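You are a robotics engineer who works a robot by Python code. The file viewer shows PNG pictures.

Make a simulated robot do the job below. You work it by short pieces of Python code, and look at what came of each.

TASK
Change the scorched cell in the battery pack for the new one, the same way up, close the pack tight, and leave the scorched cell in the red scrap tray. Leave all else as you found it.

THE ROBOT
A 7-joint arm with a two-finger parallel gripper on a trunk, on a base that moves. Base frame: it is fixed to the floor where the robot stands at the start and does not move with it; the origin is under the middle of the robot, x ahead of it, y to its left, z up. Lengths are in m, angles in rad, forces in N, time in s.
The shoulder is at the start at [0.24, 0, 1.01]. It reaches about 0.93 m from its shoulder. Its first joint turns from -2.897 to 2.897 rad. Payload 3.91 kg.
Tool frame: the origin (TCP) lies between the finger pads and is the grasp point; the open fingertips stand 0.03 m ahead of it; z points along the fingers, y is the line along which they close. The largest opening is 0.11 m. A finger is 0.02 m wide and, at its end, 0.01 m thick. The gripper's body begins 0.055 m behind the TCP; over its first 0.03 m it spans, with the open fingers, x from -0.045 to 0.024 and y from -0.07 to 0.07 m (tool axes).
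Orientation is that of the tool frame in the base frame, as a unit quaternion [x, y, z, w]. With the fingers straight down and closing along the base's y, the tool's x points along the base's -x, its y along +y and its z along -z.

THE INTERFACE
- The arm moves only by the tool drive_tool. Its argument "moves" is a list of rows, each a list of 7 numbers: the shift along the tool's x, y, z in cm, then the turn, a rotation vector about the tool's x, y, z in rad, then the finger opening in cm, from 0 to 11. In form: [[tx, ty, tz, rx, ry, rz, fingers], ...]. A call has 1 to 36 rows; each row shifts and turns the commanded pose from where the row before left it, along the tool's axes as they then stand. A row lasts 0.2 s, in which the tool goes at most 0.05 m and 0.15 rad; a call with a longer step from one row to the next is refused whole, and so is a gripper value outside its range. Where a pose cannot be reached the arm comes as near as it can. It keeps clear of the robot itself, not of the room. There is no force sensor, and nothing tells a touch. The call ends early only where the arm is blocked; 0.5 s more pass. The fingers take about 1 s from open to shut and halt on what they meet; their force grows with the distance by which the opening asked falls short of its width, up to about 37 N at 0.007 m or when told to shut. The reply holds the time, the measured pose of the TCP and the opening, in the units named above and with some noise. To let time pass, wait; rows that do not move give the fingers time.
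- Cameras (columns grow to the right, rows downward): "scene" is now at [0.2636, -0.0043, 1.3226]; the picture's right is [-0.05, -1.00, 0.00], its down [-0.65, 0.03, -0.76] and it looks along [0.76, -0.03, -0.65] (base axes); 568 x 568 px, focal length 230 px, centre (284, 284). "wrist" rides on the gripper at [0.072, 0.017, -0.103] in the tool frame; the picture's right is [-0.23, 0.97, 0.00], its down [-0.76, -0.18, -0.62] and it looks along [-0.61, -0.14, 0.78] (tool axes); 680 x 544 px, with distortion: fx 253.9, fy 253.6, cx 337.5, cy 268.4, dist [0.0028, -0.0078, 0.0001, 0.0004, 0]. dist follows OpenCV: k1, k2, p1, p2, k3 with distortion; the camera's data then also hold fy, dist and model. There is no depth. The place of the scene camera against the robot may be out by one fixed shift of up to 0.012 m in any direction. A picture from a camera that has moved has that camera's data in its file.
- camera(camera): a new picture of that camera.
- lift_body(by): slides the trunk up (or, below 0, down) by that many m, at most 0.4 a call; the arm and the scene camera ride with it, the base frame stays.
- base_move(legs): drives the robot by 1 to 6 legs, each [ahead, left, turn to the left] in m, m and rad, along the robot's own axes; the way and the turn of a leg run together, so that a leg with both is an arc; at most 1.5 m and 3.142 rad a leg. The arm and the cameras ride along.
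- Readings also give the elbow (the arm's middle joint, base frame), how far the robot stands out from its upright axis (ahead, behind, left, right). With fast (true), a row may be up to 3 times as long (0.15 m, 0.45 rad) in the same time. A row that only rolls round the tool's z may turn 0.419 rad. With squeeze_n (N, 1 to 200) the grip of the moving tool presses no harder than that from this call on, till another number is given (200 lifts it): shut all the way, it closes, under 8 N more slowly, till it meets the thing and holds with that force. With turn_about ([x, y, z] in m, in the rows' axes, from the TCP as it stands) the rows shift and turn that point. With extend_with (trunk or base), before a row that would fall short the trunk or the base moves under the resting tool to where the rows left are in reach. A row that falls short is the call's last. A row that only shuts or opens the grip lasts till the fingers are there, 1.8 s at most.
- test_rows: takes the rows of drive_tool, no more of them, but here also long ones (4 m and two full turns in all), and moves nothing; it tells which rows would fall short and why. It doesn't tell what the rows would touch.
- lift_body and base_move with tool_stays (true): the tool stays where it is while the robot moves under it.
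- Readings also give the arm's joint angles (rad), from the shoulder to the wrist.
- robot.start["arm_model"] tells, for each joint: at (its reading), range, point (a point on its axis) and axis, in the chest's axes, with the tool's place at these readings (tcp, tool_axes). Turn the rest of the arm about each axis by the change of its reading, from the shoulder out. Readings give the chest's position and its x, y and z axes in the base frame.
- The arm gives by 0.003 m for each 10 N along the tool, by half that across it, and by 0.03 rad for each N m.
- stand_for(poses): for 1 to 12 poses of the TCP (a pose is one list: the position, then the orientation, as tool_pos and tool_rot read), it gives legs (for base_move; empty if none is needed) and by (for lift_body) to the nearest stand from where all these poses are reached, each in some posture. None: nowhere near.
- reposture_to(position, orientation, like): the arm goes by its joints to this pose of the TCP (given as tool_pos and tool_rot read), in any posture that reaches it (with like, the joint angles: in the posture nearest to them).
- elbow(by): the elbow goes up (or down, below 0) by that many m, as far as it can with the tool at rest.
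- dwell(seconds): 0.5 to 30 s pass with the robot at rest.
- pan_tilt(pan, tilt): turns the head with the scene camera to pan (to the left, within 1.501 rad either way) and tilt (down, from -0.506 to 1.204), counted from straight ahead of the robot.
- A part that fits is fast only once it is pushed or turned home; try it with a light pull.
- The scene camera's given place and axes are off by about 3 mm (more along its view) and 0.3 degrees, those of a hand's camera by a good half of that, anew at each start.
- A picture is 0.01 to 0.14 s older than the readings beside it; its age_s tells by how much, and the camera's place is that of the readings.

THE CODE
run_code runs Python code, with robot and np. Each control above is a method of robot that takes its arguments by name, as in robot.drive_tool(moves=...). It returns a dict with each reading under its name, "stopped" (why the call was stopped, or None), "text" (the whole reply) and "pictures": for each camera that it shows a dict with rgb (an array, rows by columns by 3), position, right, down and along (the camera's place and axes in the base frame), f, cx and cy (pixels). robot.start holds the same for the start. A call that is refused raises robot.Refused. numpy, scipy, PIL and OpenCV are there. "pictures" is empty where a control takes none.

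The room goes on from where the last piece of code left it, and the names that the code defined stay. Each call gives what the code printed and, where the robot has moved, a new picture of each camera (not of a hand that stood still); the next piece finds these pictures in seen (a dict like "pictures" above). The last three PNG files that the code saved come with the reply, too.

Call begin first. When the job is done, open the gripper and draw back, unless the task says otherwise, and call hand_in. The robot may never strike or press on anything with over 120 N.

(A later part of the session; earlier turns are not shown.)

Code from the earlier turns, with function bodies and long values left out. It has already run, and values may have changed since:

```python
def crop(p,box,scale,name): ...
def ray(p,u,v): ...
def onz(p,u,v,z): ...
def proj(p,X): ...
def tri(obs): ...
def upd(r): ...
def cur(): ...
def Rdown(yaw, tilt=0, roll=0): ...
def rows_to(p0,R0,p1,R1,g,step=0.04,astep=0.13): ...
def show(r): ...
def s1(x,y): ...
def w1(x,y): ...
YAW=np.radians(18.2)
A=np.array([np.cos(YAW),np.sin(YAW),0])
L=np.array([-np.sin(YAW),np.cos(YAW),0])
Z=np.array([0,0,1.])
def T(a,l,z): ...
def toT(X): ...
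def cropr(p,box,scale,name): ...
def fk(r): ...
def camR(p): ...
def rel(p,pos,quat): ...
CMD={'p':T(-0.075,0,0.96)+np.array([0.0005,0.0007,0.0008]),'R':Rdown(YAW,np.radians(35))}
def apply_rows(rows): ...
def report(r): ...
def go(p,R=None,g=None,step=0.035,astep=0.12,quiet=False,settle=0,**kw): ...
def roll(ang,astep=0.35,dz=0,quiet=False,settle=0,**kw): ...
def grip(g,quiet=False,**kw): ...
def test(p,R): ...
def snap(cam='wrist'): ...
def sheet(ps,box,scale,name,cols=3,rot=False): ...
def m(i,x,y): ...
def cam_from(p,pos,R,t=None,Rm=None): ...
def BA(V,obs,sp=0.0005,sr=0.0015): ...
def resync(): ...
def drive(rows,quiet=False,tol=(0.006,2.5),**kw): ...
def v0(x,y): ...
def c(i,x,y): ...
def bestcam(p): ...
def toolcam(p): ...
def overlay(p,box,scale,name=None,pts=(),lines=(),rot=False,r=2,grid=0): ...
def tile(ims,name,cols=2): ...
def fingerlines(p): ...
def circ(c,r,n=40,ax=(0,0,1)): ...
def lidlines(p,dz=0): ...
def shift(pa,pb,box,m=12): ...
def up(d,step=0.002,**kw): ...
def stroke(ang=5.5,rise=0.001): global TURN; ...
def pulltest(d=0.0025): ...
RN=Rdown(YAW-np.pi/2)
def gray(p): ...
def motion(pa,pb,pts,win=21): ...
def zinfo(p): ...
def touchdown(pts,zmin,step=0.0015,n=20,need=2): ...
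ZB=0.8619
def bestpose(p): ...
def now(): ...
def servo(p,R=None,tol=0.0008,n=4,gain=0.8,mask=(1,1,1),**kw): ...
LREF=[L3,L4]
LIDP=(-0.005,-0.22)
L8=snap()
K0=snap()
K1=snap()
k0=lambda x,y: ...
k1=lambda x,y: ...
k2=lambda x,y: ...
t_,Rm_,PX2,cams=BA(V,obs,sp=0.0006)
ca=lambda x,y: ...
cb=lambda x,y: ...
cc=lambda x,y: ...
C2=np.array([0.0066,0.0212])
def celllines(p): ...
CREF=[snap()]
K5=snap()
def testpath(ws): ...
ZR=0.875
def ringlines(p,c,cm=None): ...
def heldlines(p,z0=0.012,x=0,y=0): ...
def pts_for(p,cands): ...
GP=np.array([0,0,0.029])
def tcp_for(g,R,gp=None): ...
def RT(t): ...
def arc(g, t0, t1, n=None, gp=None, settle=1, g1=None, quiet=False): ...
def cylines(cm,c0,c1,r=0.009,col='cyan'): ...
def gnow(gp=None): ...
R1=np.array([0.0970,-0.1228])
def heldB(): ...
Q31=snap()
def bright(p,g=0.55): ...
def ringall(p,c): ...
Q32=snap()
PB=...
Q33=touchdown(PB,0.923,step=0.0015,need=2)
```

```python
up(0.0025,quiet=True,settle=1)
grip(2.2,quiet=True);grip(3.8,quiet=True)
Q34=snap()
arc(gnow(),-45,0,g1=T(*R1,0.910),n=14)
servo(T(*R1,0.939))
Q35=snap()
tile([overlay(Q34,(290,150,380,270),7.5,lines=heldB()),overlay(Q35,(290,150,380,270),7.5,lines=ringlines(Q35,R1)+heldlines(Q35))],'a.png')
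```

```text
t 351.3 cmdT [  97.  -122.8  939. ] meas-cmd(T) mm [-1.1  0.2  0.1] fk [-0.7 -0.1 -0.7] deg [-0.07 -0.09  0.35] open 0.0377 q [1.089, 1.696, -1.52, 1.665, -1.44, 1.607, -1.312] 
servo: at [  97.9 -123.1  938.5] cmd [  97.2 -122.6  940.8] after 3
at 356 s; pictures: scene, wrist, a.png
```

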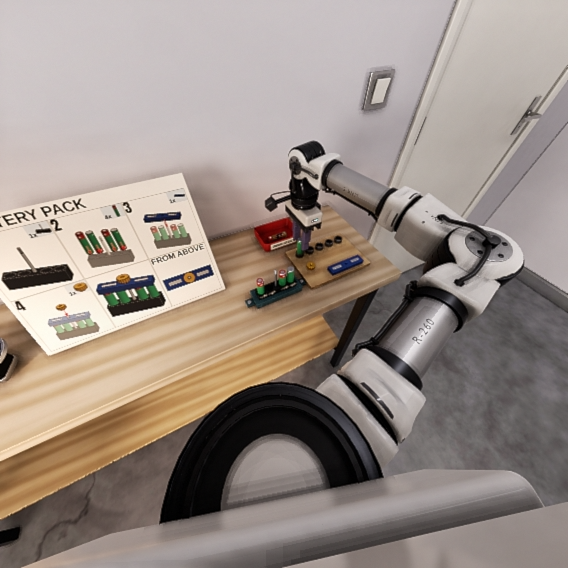

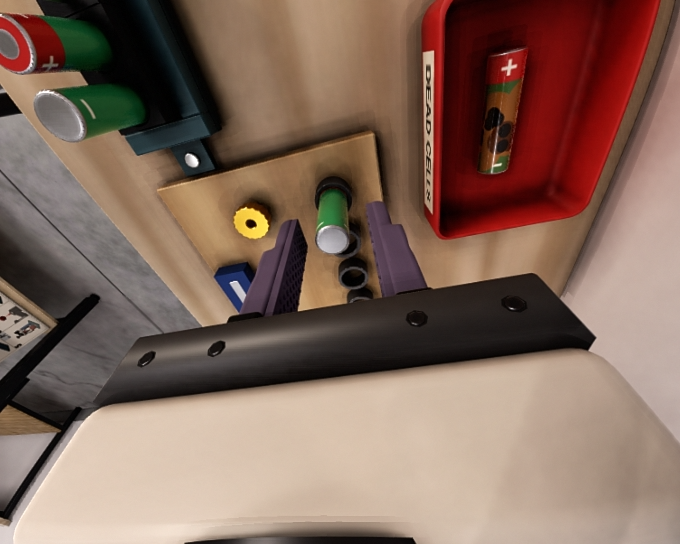

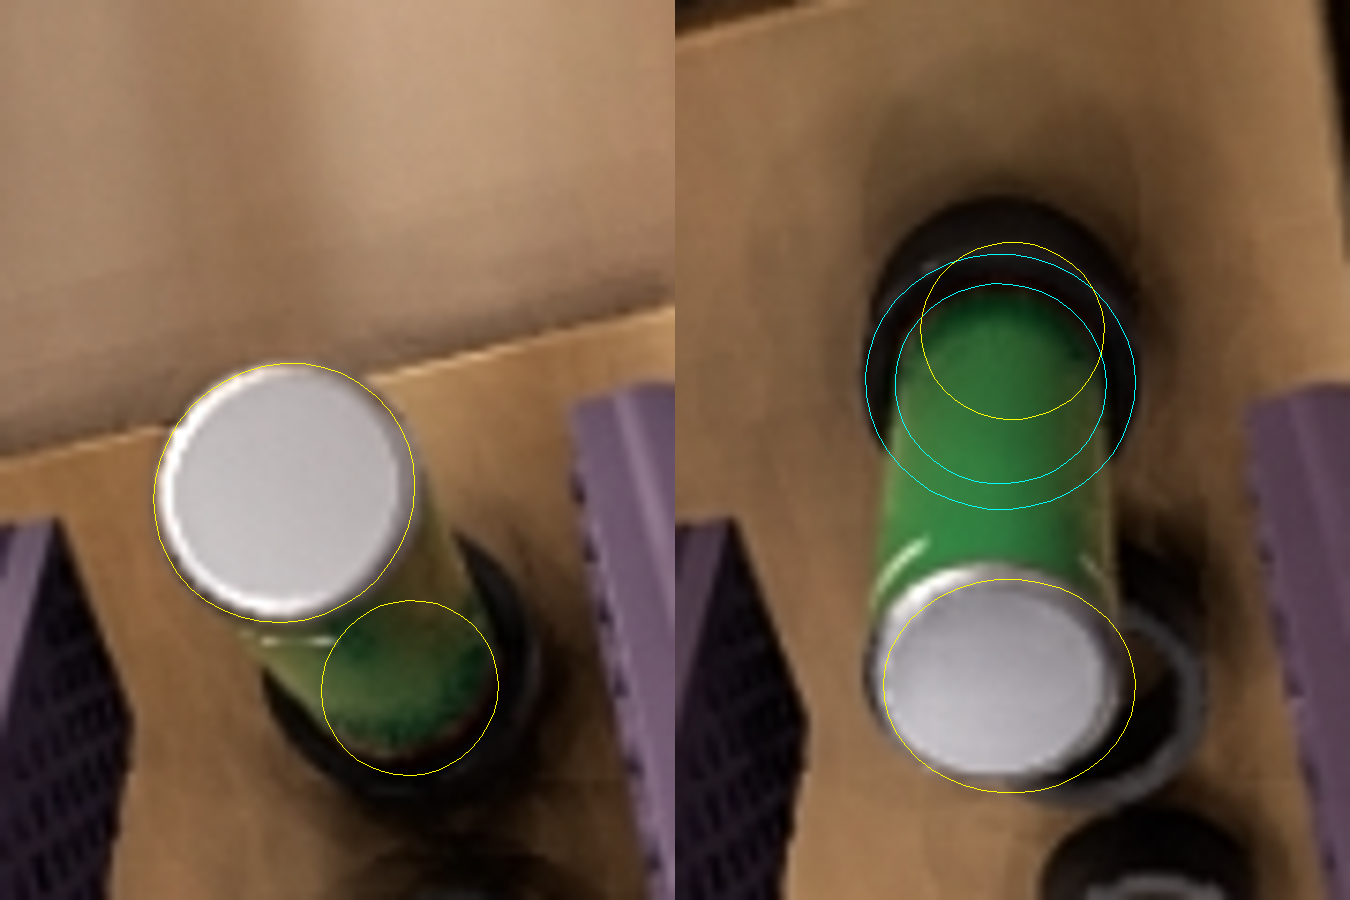

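```python
go(CMD['p']-0.0009*A+0.0014*L,step=0.001,settle=2,quiet=True)
Q36=snap()
grip(0)
up(0.02,step=0.003,quiet=True);up(0.02,step=0.008,quiet=True,settle=1)
Q37=snap()
tile([overlay(p,(295,170,375,270),6,lines=heldlines(p)) for p in (Q36,Q37,K5)],'a.png',cols=3)
```

```text
t 358.6 cmdT [  96.3 -121.2  940.8] meas-cmd(T) mm [-0.7  0.9 -2.3] fk [ 1.  -1.  -1.8] deg [ 0.09 -0.07  0.35] open 0.0167 q [1.086, 1.698, -1.52, 1.663, -1.438, 1.607, -1.311]
at 362 s; pictures: scene, wrist, a.png
```

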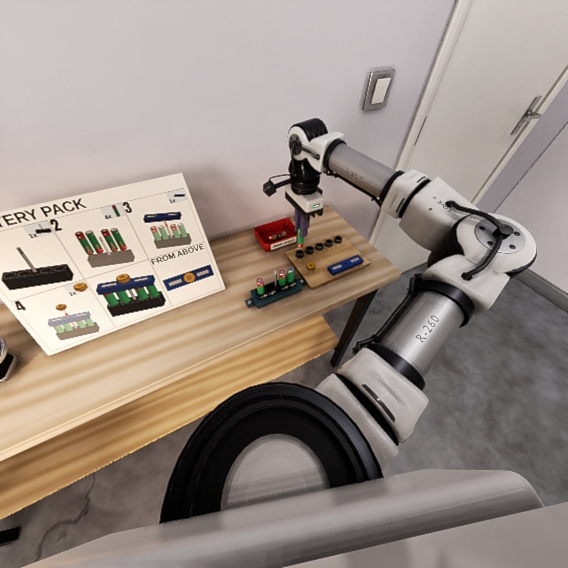

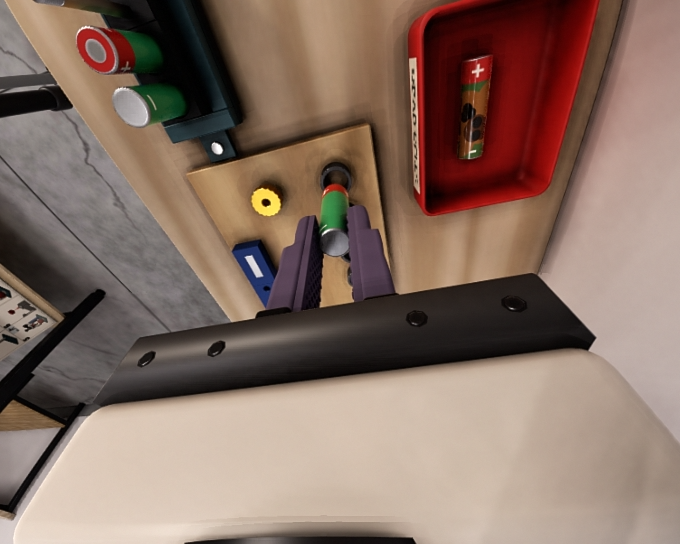

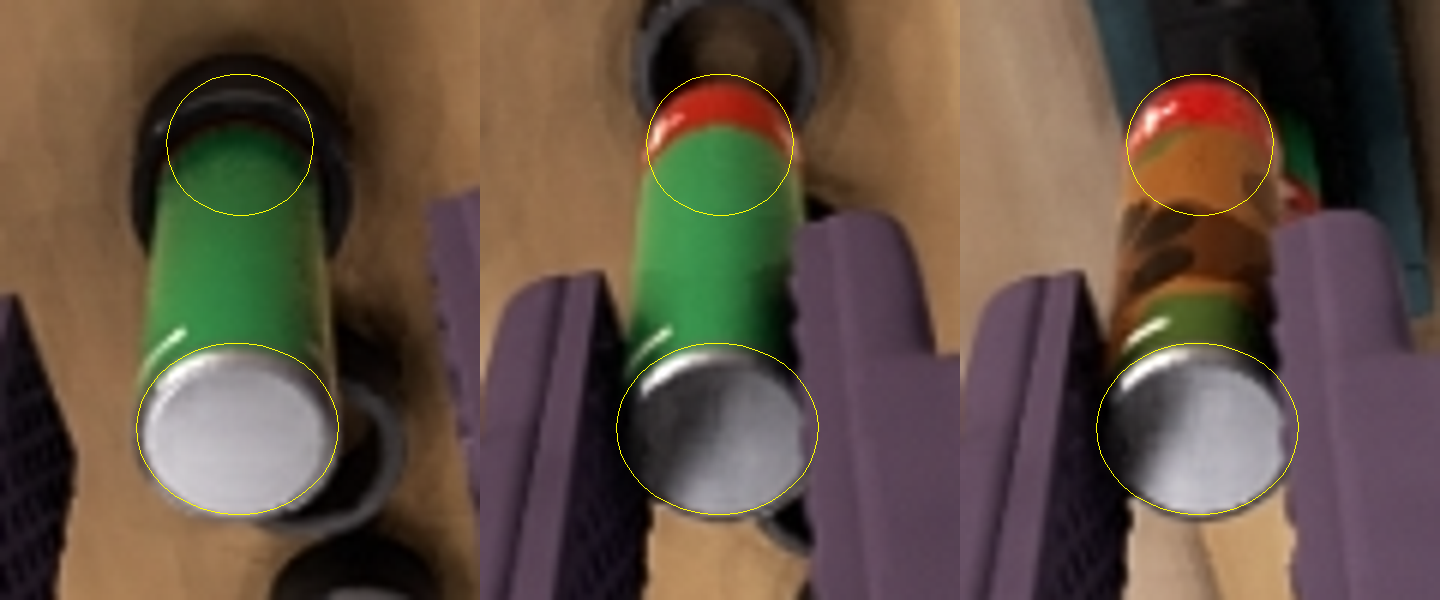

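```python
go(T(*R1,1.05),step=0.015,quiet=True)
go(T(*C2,1.05),step=0.015,quiet=True,settle=1)
go(T(*C2,1.03),step=0.005,quiet=True,settle=1)
servo(T(*C2,1.03),tol=0.001,n=3)
go(CMD['p']-0.03*Z,step=0.005,settle=1)
go(CMD['p']-0.035*Z,step=0.005,settle=2)
I0=snap()
cm=bestcam(CREF[0])
PC=[PX2['c1'],PX2['boltL'],onz(cm,280,133,0.869),onz(cm,361,113,0.869),onz(cm,293,83,0.857),onz(cm,328,75,0.857),onz(cm,540,252,0.872),onz(cm,284,155,0.869)]
def relpose(ref,p,pts,win=21):
    q=dict(p);q['cmd']=(ref['cmd'][0]+bestpose(p)[0]-bestpose(ref)[0],p['cmd'][1])
    return motion(ref,q,pts,win)
for k in range(1,7): print(k,relpose(CREF[k-1],CREF[k],PC).round(2))
print('now vs CREF5',relpose(CREF[5],I0,PC).round(2),'vs CREF3',relpose(CREF[3],I0,PC).round(2))
tile([overlay(bright(p,0.7),(265,60,395,270),5,pts=proj(bestcam(p),np.array(PC)),lines=heldlines(p)) for p in (I0,CREF[5])],'a.png')
```

```text
servo: at [   6.3   21.3 1029.9] cmd [   5.2   22.3 1032.4] after 2
t 371.9 cmdT [   5.2   22.3 1002.4] meas-cmd(T) mm [-0.8  0.7 -2.1] fk [-0.2 -0.9 -1.3] deg [ 0.   -0.    0.19] open 0.0167 q [1.182, 1.82, -1.337, 2.145, -1.232, 1.623, -0.892] 
t 374.0 cmdT [  5.2  22.3 967.4] meas-cmd(T) mm [ 0.7  0.8 -2.4] fk [ 0.4 -1.1 -1.3] deg [0.16 0.03 0.19] open 0.0167 q [1.18, 1.782, -1.412, 2.176, -1.306, 1.576, -0.88] 
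1 [-0.51  0.24  3.95]
2 [0.25 0.14 3.87]
3 [-0.15 -0.3   4.62]
4 [0.08 0.25 5.76]
5 [-0.01 -0.08  4.54]
6 [-0.36 -0.43  6.73]
now vs CREF5 [-1.15  1.37  3.94] vs CREF3 [-1.1   1.52 14.34]
at 375 s; pictures: scene, wrist, a.png
```

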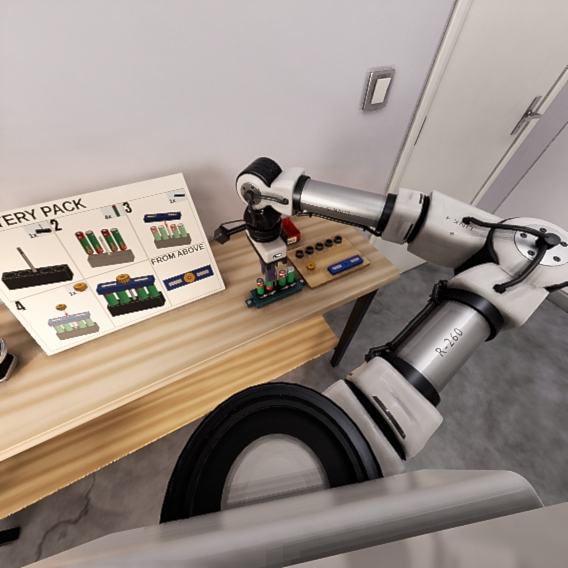

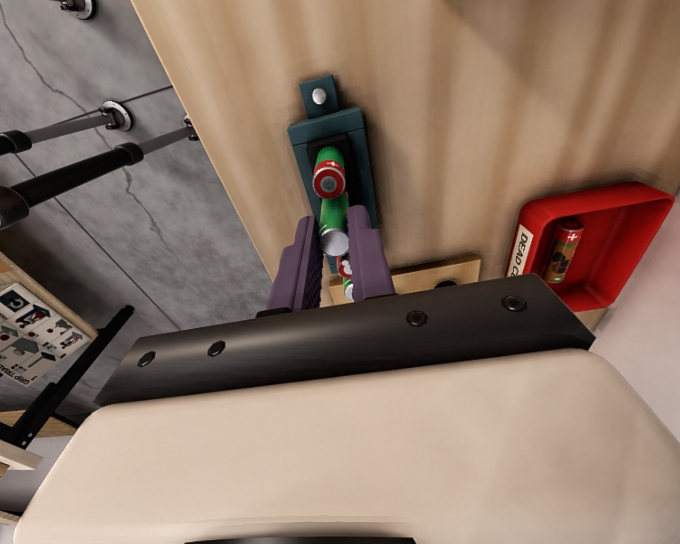

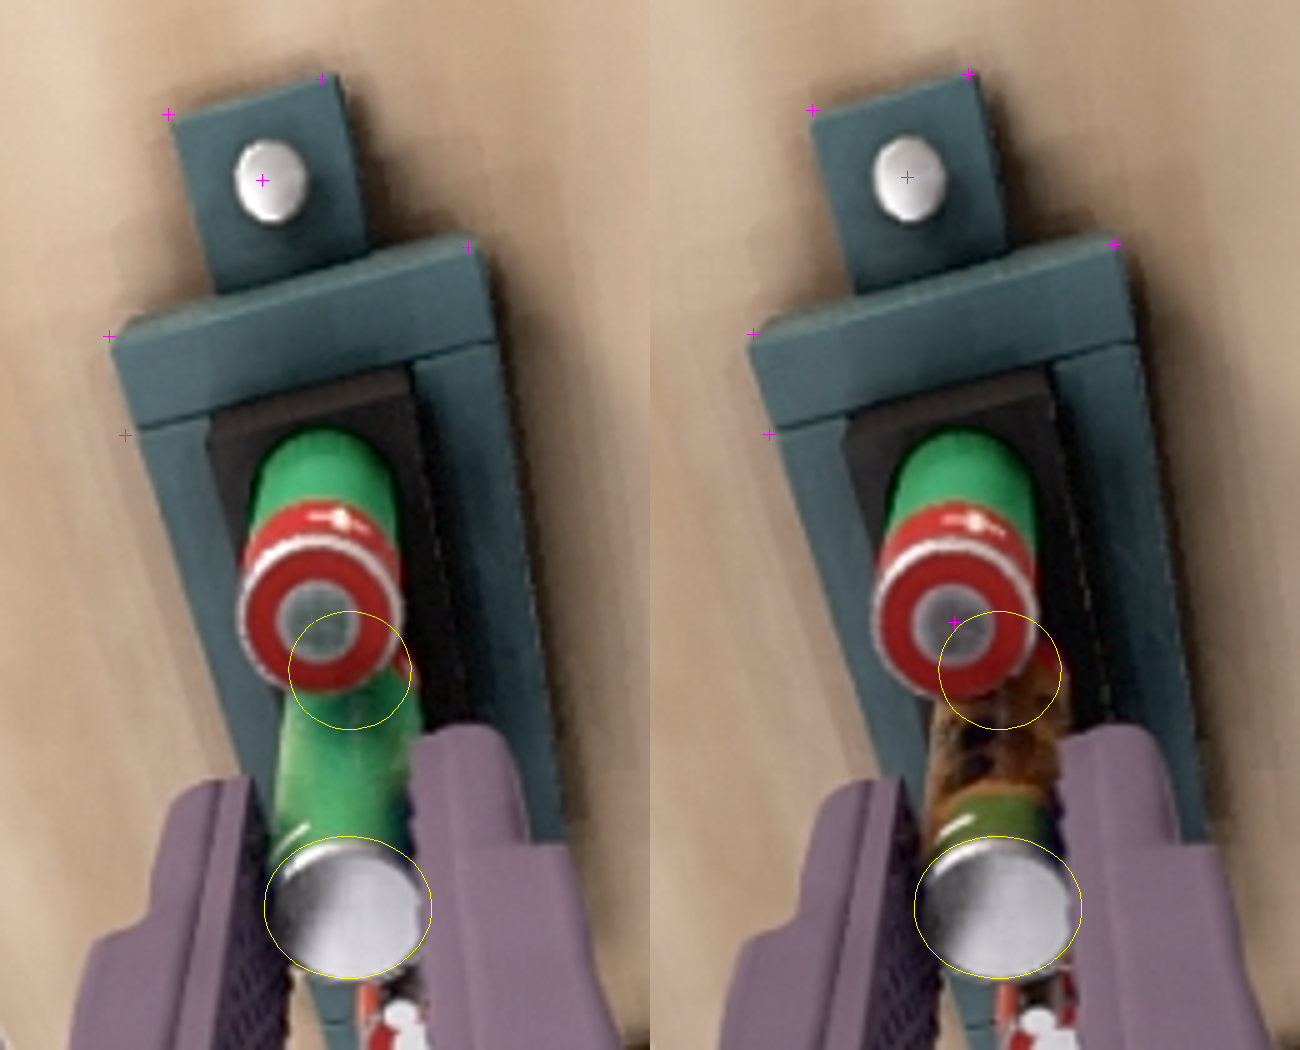

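```python
def chain(refs,pts):
    off=[np.zeros(3)]
    for k in range(1,len(refs)): off.append(off[-1]+relpose(refs[k-1],refs[k],pts))
    return off
COFF=chain(CREF,PC)
def where(p,refs,off,pts):
    z=bestpose(p)[0][2];k=int(np.argmin([abs(bestpose(r_)[0][2]-z) for r_ in refs]))
    return off[k]+relpose(refs[k],p,pts)
def vservo(refs,off,pts,target,tol=0.35,n=6,gain=0.8):
    for i in range(n):
        p=snap();w=where(p,refs,off,pts);e=np.array(target)-w[:2]
        print('  at',w.round(2),zinfo(p))
        if np.abs(e).max()<tol:break
        if i<n-1: go(CMD['p']+gain*(e[0]*A+e[1]*L)/1000,step=0.001,settle=1,quiet=True)
    return p,w
go(CMD['p']+0.0012*A-0.0012*L-0.005*Z,step=0.002,settle=1,quiet=True)
I1,w=vservo(CREF,COFF,PC,(-0.2,0.2))
```

```text
at [ 0.32 -0.07 20.  ] [np.float64(962.4), np.float64(960.7), np.float64(961.6)]
  at [-0.49  0.18 21.04] [np.float64(962.4), np.float64(959.7), np.float64(961.5)]
at 377 s; pictures: scene, wrist
```

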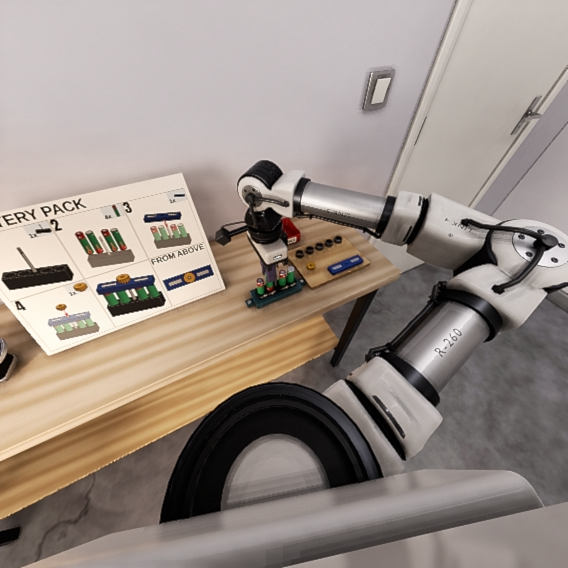

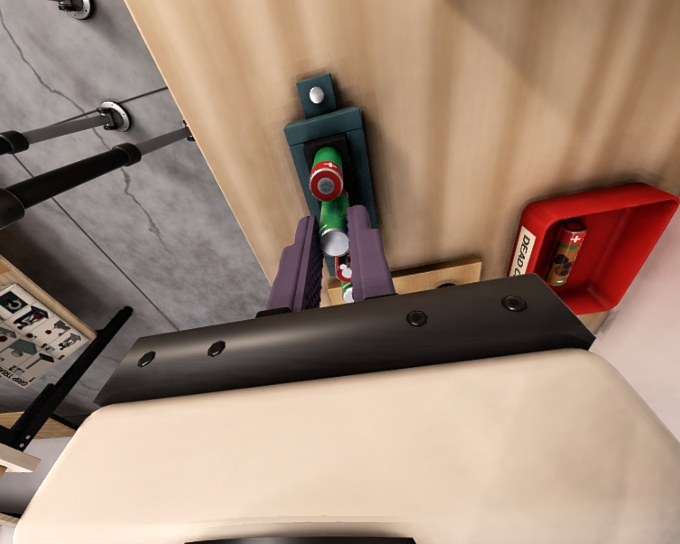

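```python
def descend(refs,off,pts,target,zend,step=0.002,gain=0.5,maxn=25,lagmax=3.0):
    p=snap();w=where(p,refs,off,pts);z0=CMD['p'][2]*1000-w[2]
    for i in range(maxn):
        e=np.clip(np.array(target)-w[:2],-1,1)
        go(CMD['p']+gain*(e[0]*A+e[1]*L)/1000-step*Z,step=0.003,settle=1,quiet=True)
        p=snap();w=where(p,refs,off,pts);lag=w[2]-(CMD['p'][2]*1000-z0)
        print('  at',w.round(2),'lag',round(lag,1),zinfo(p))
        if lag>lagmax: print('stall');break
        if CMD['p'][2]*1000-z0<zend: print('end');break
    return p,w
I2,w=descend(CREF,COFF,PC,(-0.2,0.2),-3.5,lagmax=2.6)
print('held shift',shift(I1,I2,(322,228,350,258)))
tile([overlay(bright(p,0.7),(265,60,395,290),4.5) for p in (I2,CREF[0])],'a.png')
```

```text
at [-0.22  0.43 17.88] lag -0.5 [np.float64(960.4), np.float64(957.7), np.float64(958.8)]
  at [-0.05  0.54 16.97] lag 0.6 [np.float64(958.4), np.float64(956.1), np.float64(956.6)]
  at [-0.19  0.16 14.33] lag -0.1 [np.float64(956.4), np.float64(955.3), np.float64(954.2)]
  at [-0.49  0.92 12.66] lag 0.3 [np.float64(954.4), np.float64(952.1), np.float64(952.7)]
  at [-0.71  0.05  9.69] lag -0.7 [np.float64(952.4), np.float64(950.9), np.float64(950.5)]
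  at [-1.15 -0.13  8.13] lag -0.3 [np.float64(950.4), np.float64(950.2), np.float64(949.5)]
  at [-0.63  0.23  6.12] lag -0.3 [np.float64(948.4), np.float64(946.8), np.float64(946.6)]
  at [-0.15 -0.03  4.27] lag -0.1 [np.float64(946.4), np.float64(944.7), np.float64(945.1)]
  at [0.27 0.62 3.04] lag 0.6 [np.float64(944.4), np.float64(941.7), np.float64(943.0)]
  at [-0.24 -0.23 -0.05] lag -0.5 [np.float64(942.4), np.float64(940.5), np.float64(941.4)]
  at [-0.12  0.16 -0.08] lag 1.5 [np.float64(940.4), np.float64(940.4), np.float64(941.5)]
  at [-0.    0.48  1.14] lag 4.7 [np.float64(938.4), np.float64(940.3), np.float64(941.5)]
stall
held shift [-0.03  0.06  0.99]
at 390 s; pictures: scene, wrist, a.png
```

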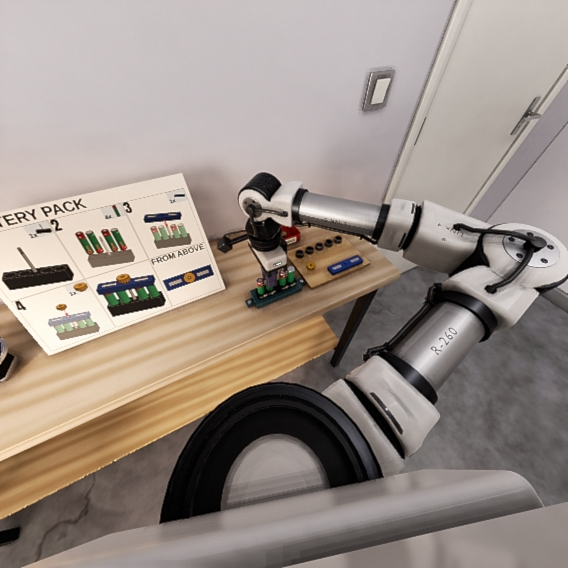

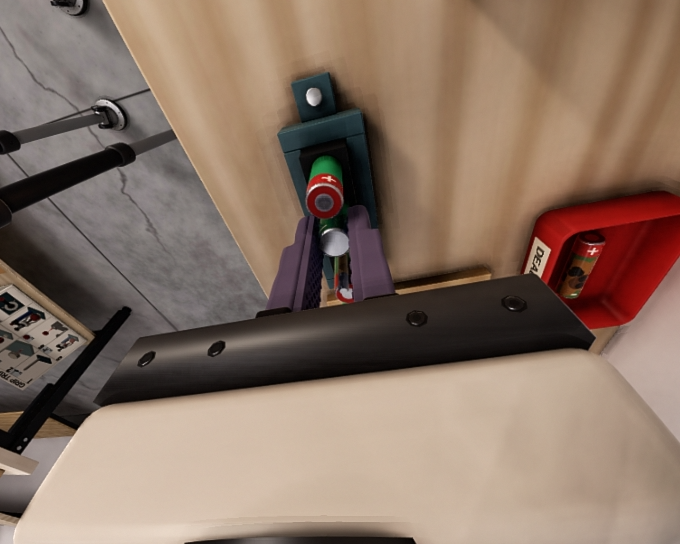

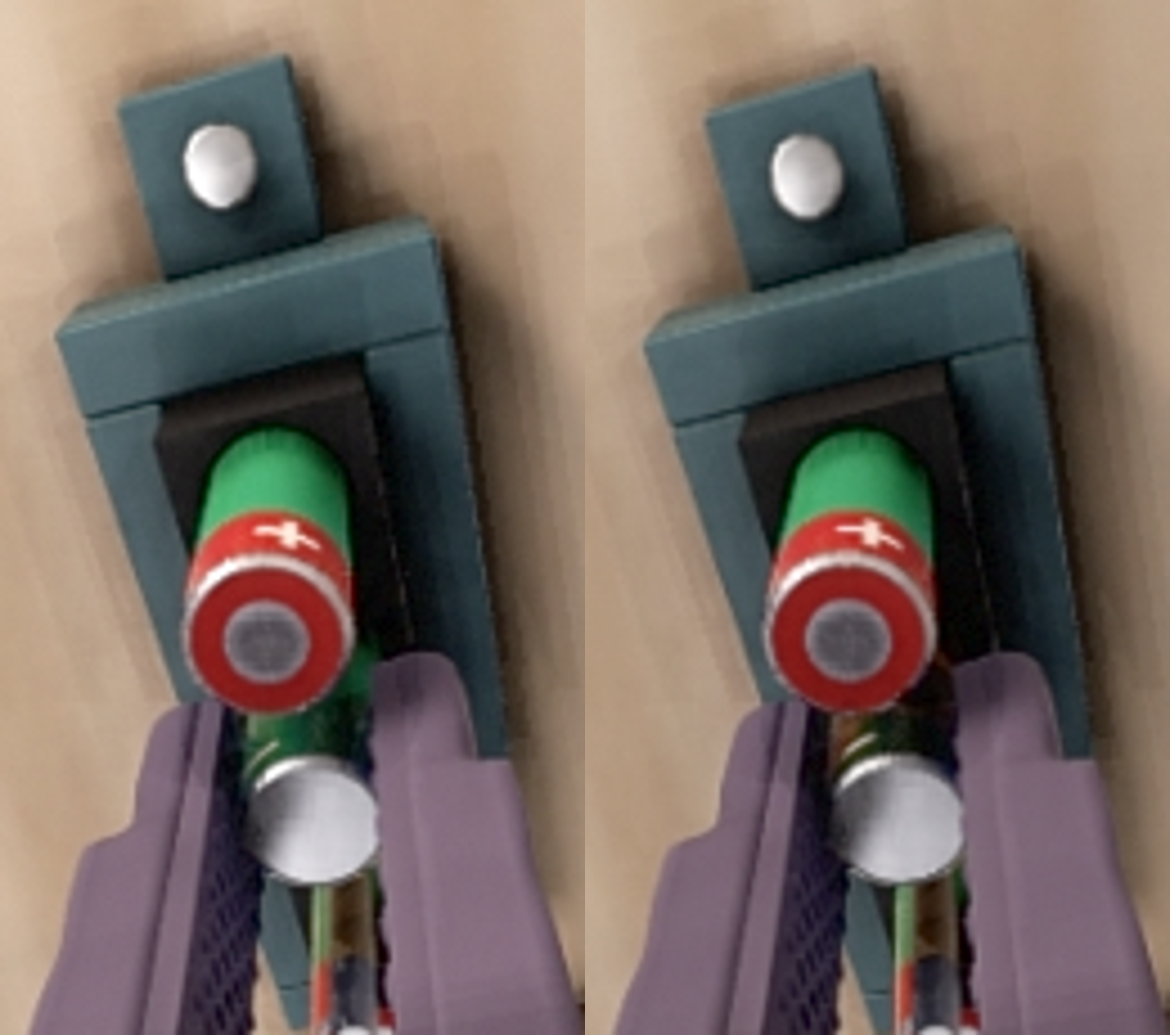

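```python
up(0.003,quiet=True,settle=1)
grip(2.2,quiet=True);grip(3.6,quiet=True)
up(0.03,step=0.005,quiet=True)
go(T(0.0068,0.02,1.0),g=7,settle=1,step=0.01,quiet=True);K6=snap()
go(T(-0.02,0.01,1.0),Rdown(YAW-0.35),settle=1,step=0.025,quiet=True);K7=snap()
tile([overlay(p,(270,80,400,280),5,lines=celllines(p)) for p in (K0,K6)],'a.png')
tile([overlay(p,(260,140,440,280),4,rot=True,lines=celllines(p)) for p in (K1,K7)],'b.png')
```

```text
at 399 s; pictures: scene, wrist, a.png, b.png
```

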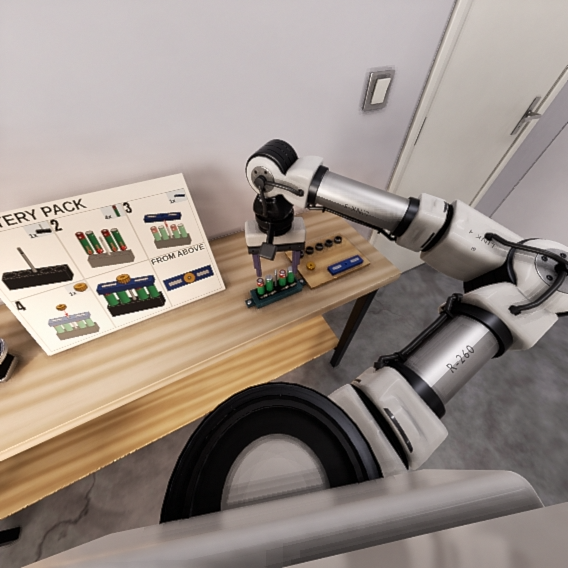

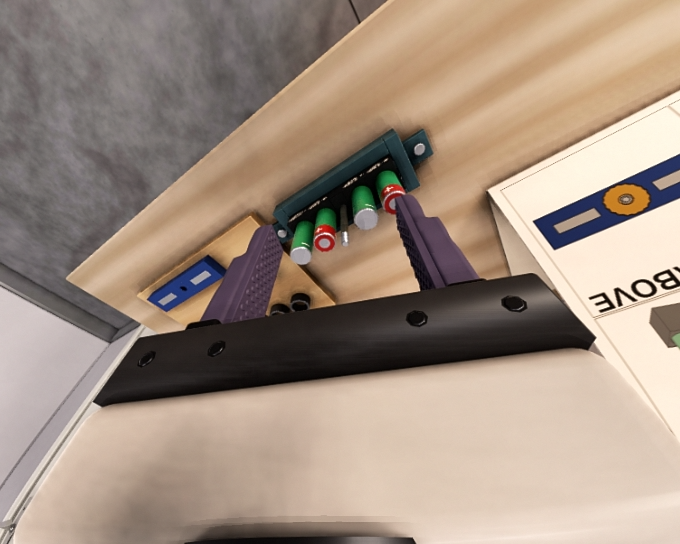

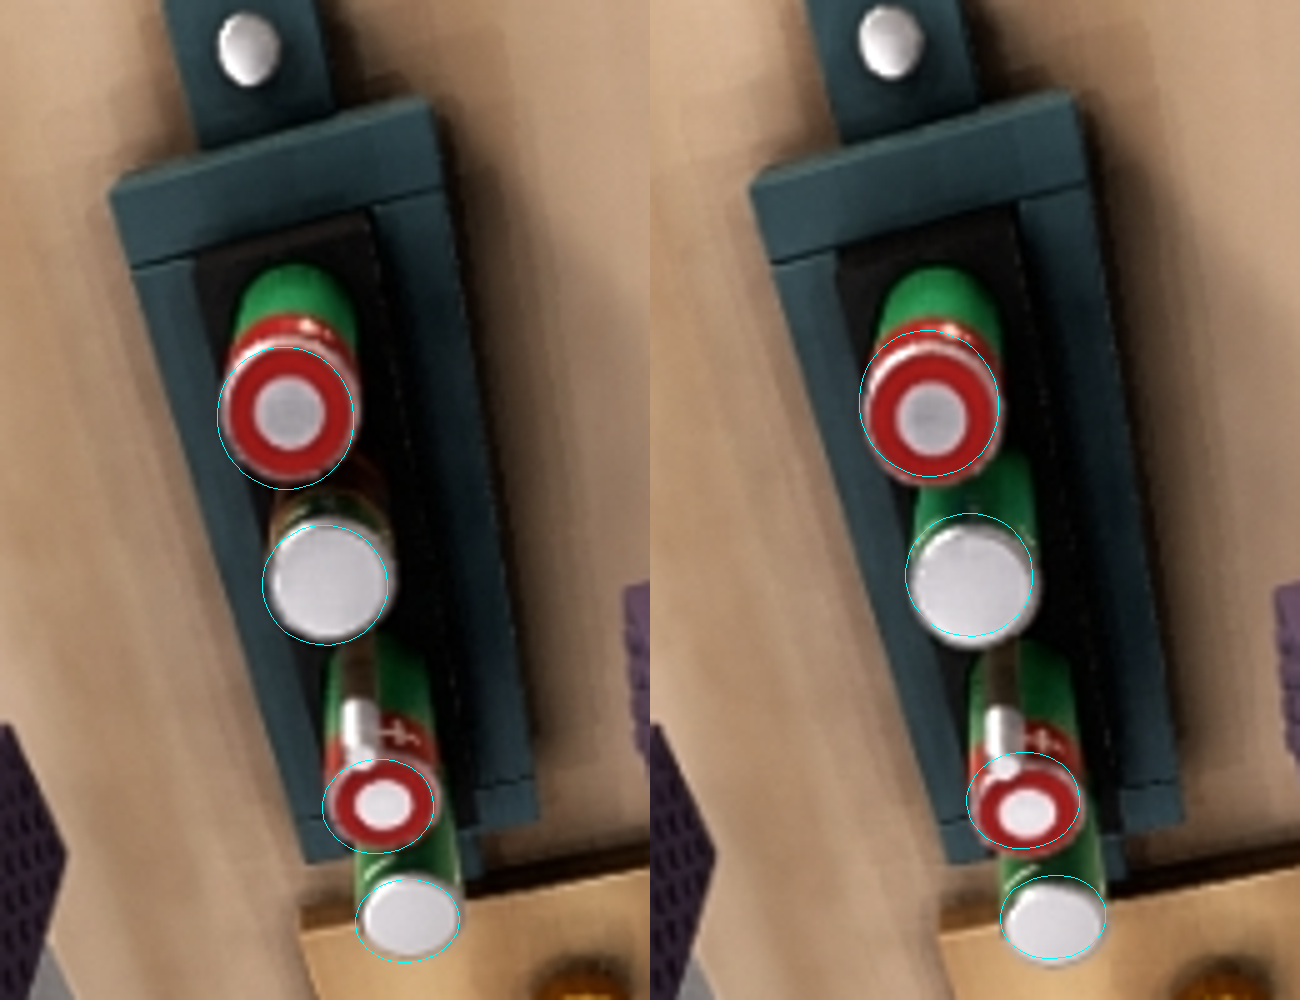

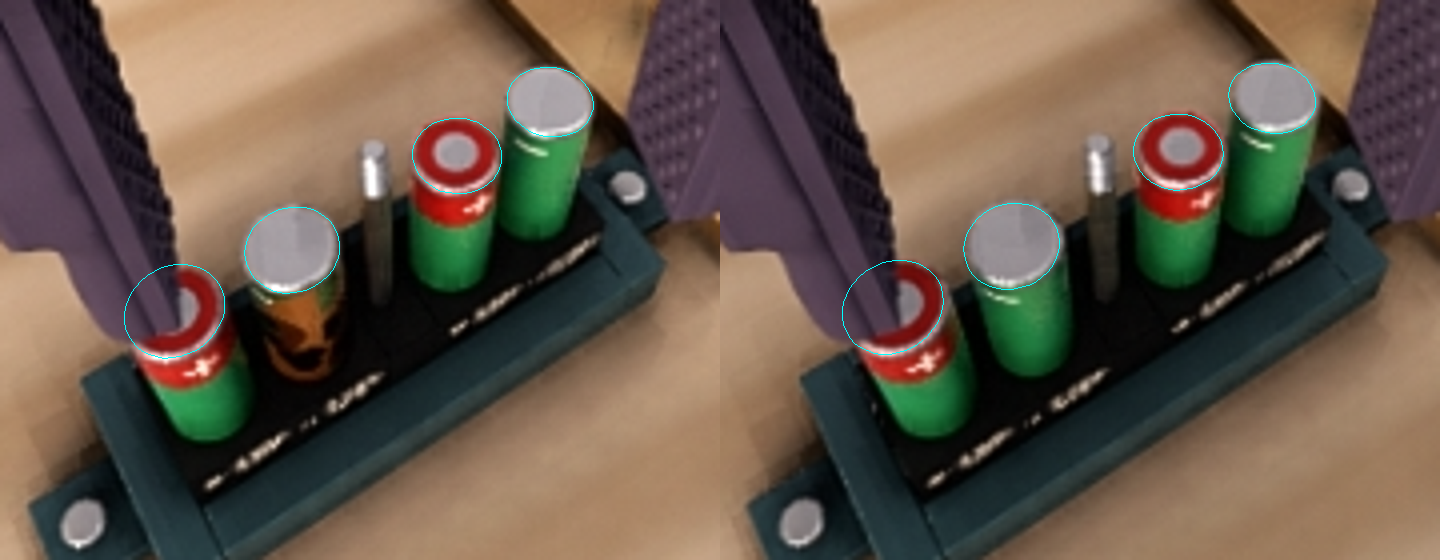

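```python
go(T(0.0,-0.10,1.02),RN,g=4.4,quiet=True)
go(T(*LIDP,1.0),RN,quiet=True,step=0.025)
pl=bestpose(L8)[0];print(toT(pl))
go(pl+0.03*Z,step=0.015,settle=1,quiet=True)
servo(pl+0.03*Z,tol=0.0012,n=2)
go(CMD['p']-0.027*Z,step=0.005,settle=2)
M0=snap()
cm=bestcam(L8)
PL=[onz(cm,335,236,0.875),onz(cm,313,152,0.875),onz(cm,325,207,0.875),onz(cm,343,263,0.875),onz(cm,349,294,0.875),onz(cm,278,135,0.875),onz(cm,338,118,0.875),onz(cm,528,210,ZR),onz(cm,568,35,ZR),onz(cm,515,262,ZR)]
print(relpose(L8,M0,PL))
tile([overlay(p,(250,90,420,300),4,pts=proj(bestcam(p),np.array(PL))) for p in (M0,L8)],'a.png')
```

```text
[-0.0055 -0.2203  0.8939]
servo: at [  -5.2 -219.5  924. ] cmd [  -6.4 -220.5  925.6] after 1
t 407.7 cmdT [  -6.4 -220.5  898.6] meas-cmd(T) mm [ 0.6 -0.  -1.4] fk [-0.2  0.1 -1.9] deg [-0.07 -0.09  0.19] open 0.0438 q [1.386, 1.663, -1.59, 1.735, -1.484, 1.536, -1.546] 
[ 0.2633 -1.338   4.0597]
at 408 s; pictures: scene, wrist, a.png
```

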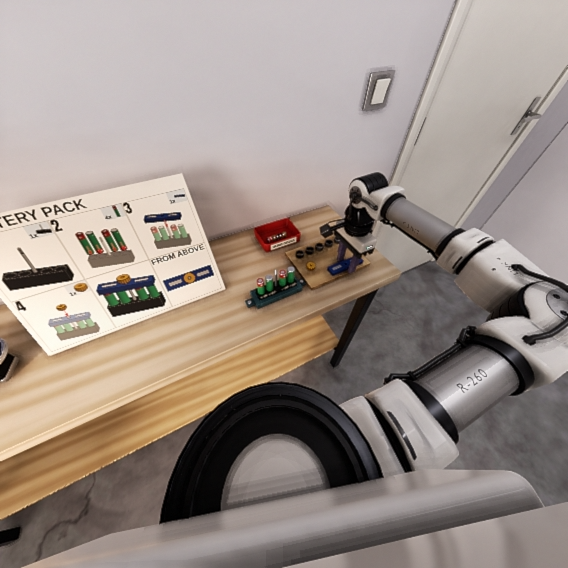

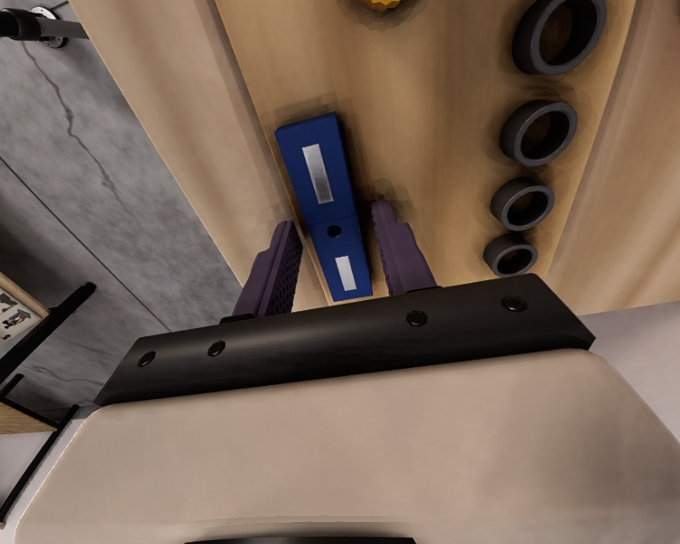

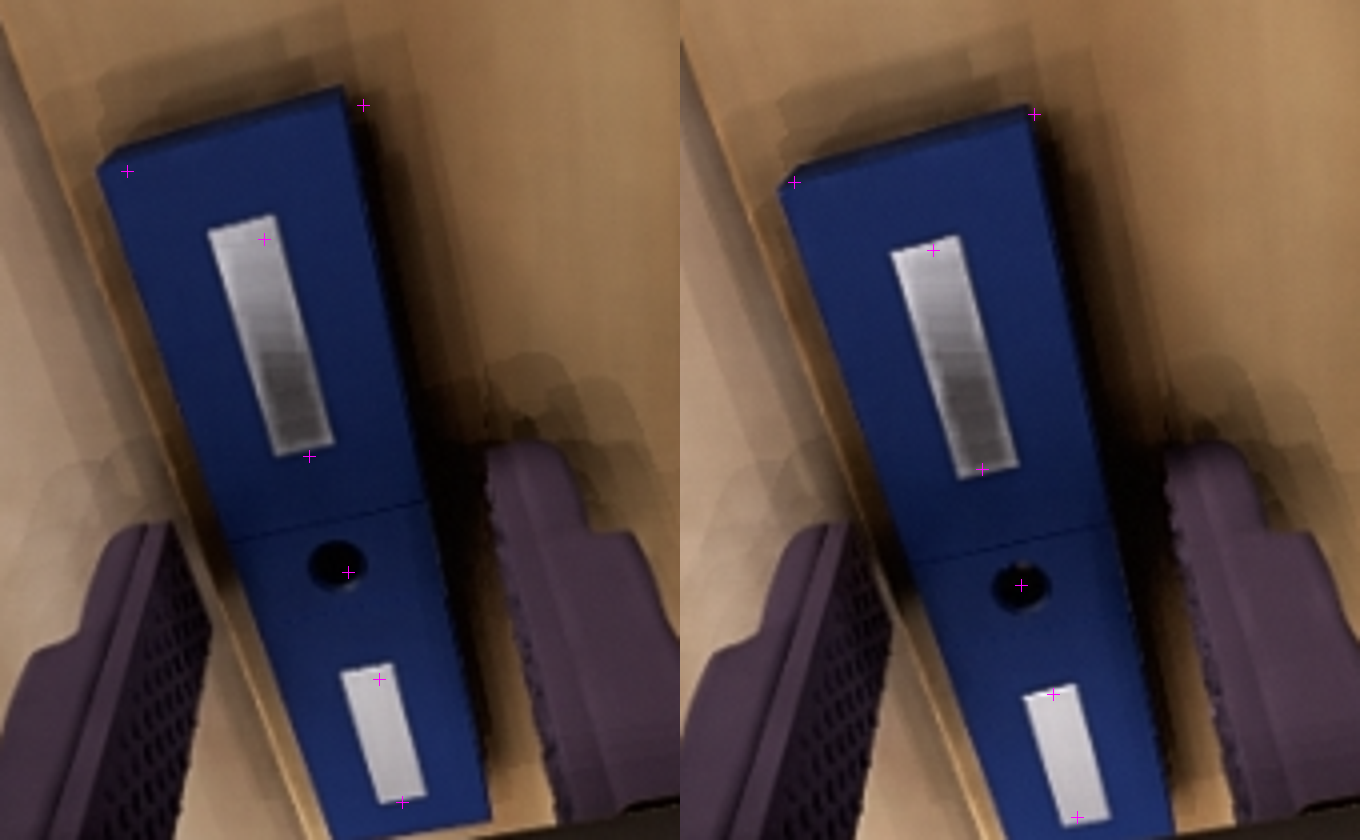

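```python
for i in range(4):
    w=relpose(L8,M0,PL);print(w.round(2))
    e=np.array([0,0,0.3])-w
    if np.abs(e).max()<0.6:break
    go(CMD['p']+0.85*(e[0]*A+e[1]*L+e[2]*Z)/1000,step=0.0015,settle=1,quiet=True);M0=snap()
grip(0)
up(0.015,step=0.003,quiet=True,settle=1)
M1=snap()
for b in ((300,145,335,212),(325,226,345,246),(333,258,358,298)): print(shift(LREF[4],M1,b))
tile([overlay(p,(250,90,420,300),4) for p in (M1,LREF[4])],'a.png')
```

```text
[ 0.26 -1.34  4.06]
[-0.2  -0.09  0.55]
t 410.7 cmdT [  -6.6 -219.3  895.4] meas-cmd(T) mm [-0.2 -0.2 -2.4] fk [-0.6  0.7 -2.5] deg [-0.07 -0.09  0.19] open 0.0276 q [1.388, 1.658, -1.595, 1.742, -1.489, 1.531, -1.543] 
[-0.27  0.87  0.96]
[0.14 1.15 0.94]
[0.14 0.86 0.99]
at 413 s; pictures: scene, wrist, a.png
```

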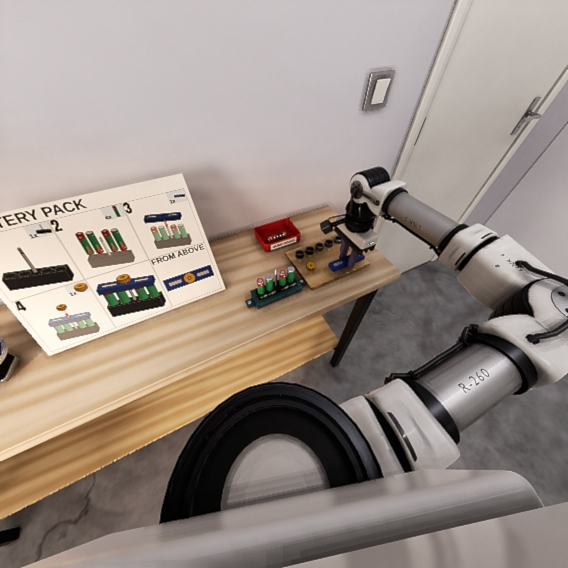

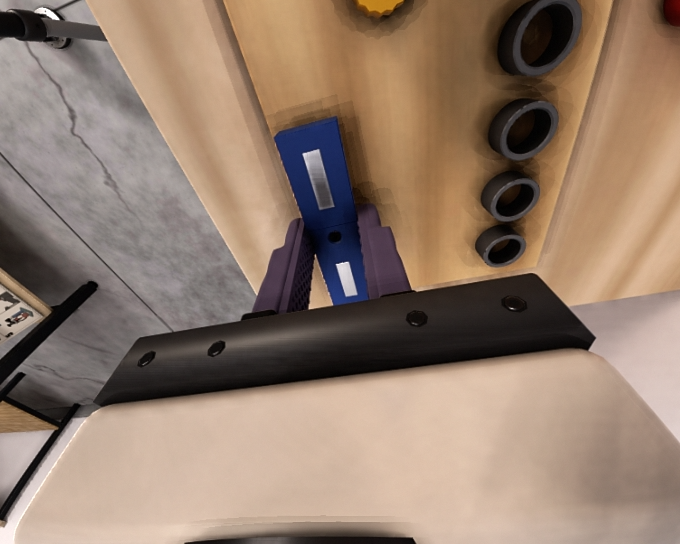

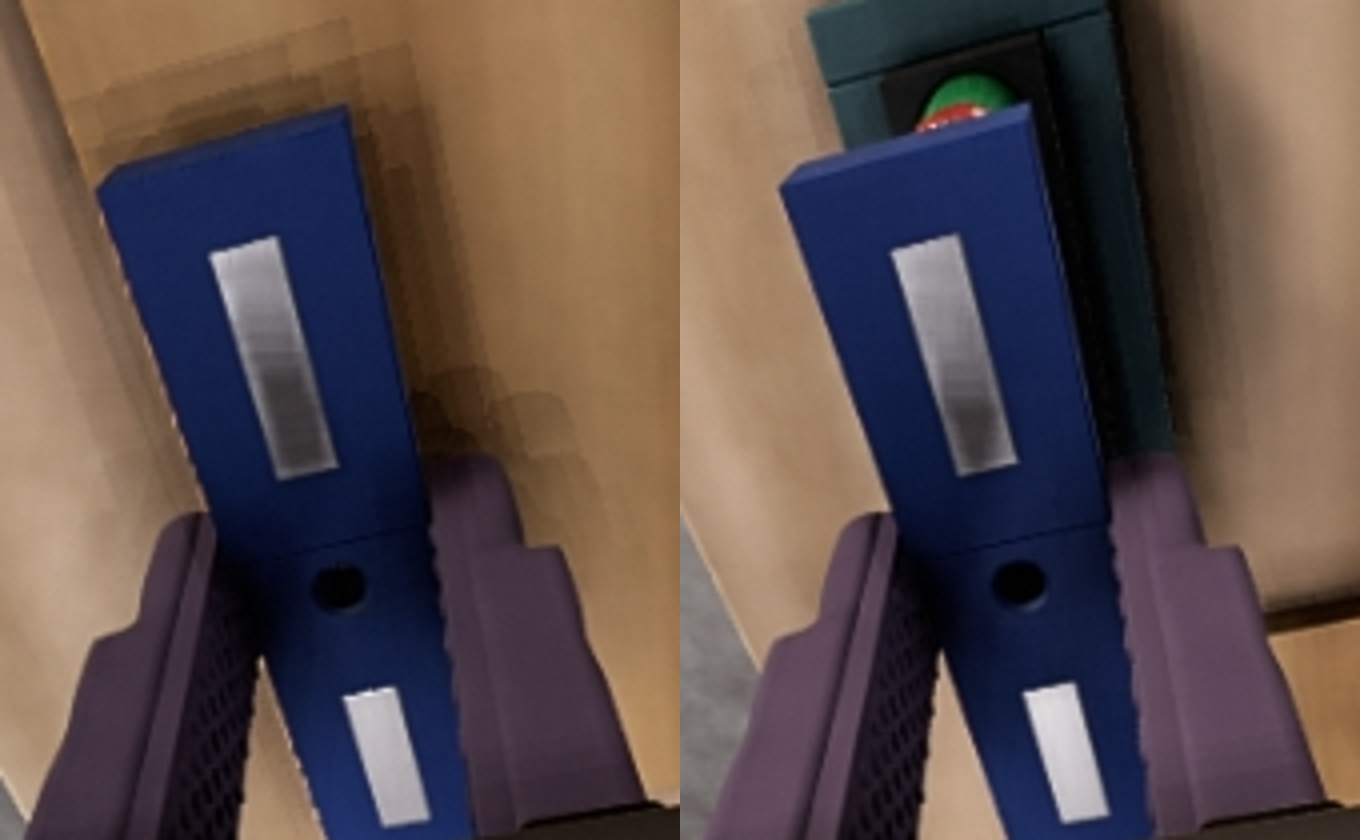

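```python
go(T(*LIDP,1.02),step=0.02,quiet=True)
go(T(0.0066,0.001,1.02),step=0.02,quiet=True,settle=1)
go(T(0.0066,0.001,0.998),step=0.005,quiet=True,settle=2)
M2=snap()
cm=bestcam(LREF[0])
PF=[PX2['boltL'],onz(cm,270,99,0.869),onz(cm,352,75,0.869),onz(cm,283,46,0.857),onz(cm,321,37,0.857),onz(cm,276,118,0.869),onz(cm,356,95,0.869),onz(cm,535,228,0.872),onz(cm,487,250,ZB)]
LOFF=chain(LREF,PF)
for o,p in zip(LOFF,LREF): print(o.round(2),(toT(bestpose(p)[0])*1000).round(1))
print('now',where(M2,LREF,LOFF,PF).round(2),(toT(bestpose(M2)[0])*1000).round(1))
cm=bestcam(K0)
PFK=[PX2['boltL'],onz(cm,292.5,119,0.869),onz(cm,356,100,0.869),onz(cm,302.5,80,0.857),onz(cm,331,71,0.857),onz(cm,378,245,0.869),onz(cm,331,252,0.869),T(-0.0262,-0.0898,ZB),T(0.1318,-0.0896,ZB)]
a_=relpose(K0,K6,PFK,win=13);print('fixture',a_)
for k in ('c1','c3','c4'):
    u,v=proj(cams[10],PX2[k])[0].round().astype(int);sh=shift(K0,K6,(u-9,v-9,u+9,v+9),6)
    p0,R0=bestpose(K0);c6=cam_from(K0,p0+(a_[0]*A+a_[1]*L+a_[2]*Z)/1000,R0)
    print(k,((toT(onz(c6,u+sh[0],v+sh[1],0.929))-toT(onz(cm,u,v,0.929)))*1000).round(2))
tile([overlay(bright(p,0.7),(260,20,400,260),4.5) for p in (M2,LREF[5])],'a.png')
```

```text
[0. 0. 0.] [  6.9   1.7 952.4]
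[-0.97 -0.09  7.77] [  6.6   1.7 961.4]
[-1.05  0.94 16.33] [  5.2   3.3 969.4]
[-1.42  1.11 23.91] [  5.5   3.2 977.1]
[-1.83  0.14 31.84] [  4.    1.8 984.8]
[-0.09  0.58 47.62] [   5.8    3.  1000.4]
now [-0.24 -2.11 44.33] [  6.1   0.2 996.3]
fixture [ 0.7412 -0.9668 -1.3809]
c1 [-0.3  -1.13  0.  ]
c3 [-0.48 -1.46  0.  ]
c4 [-0.57 -1.47  0.  ]
at 419 s; pictures: scene, wrist, a.png
```

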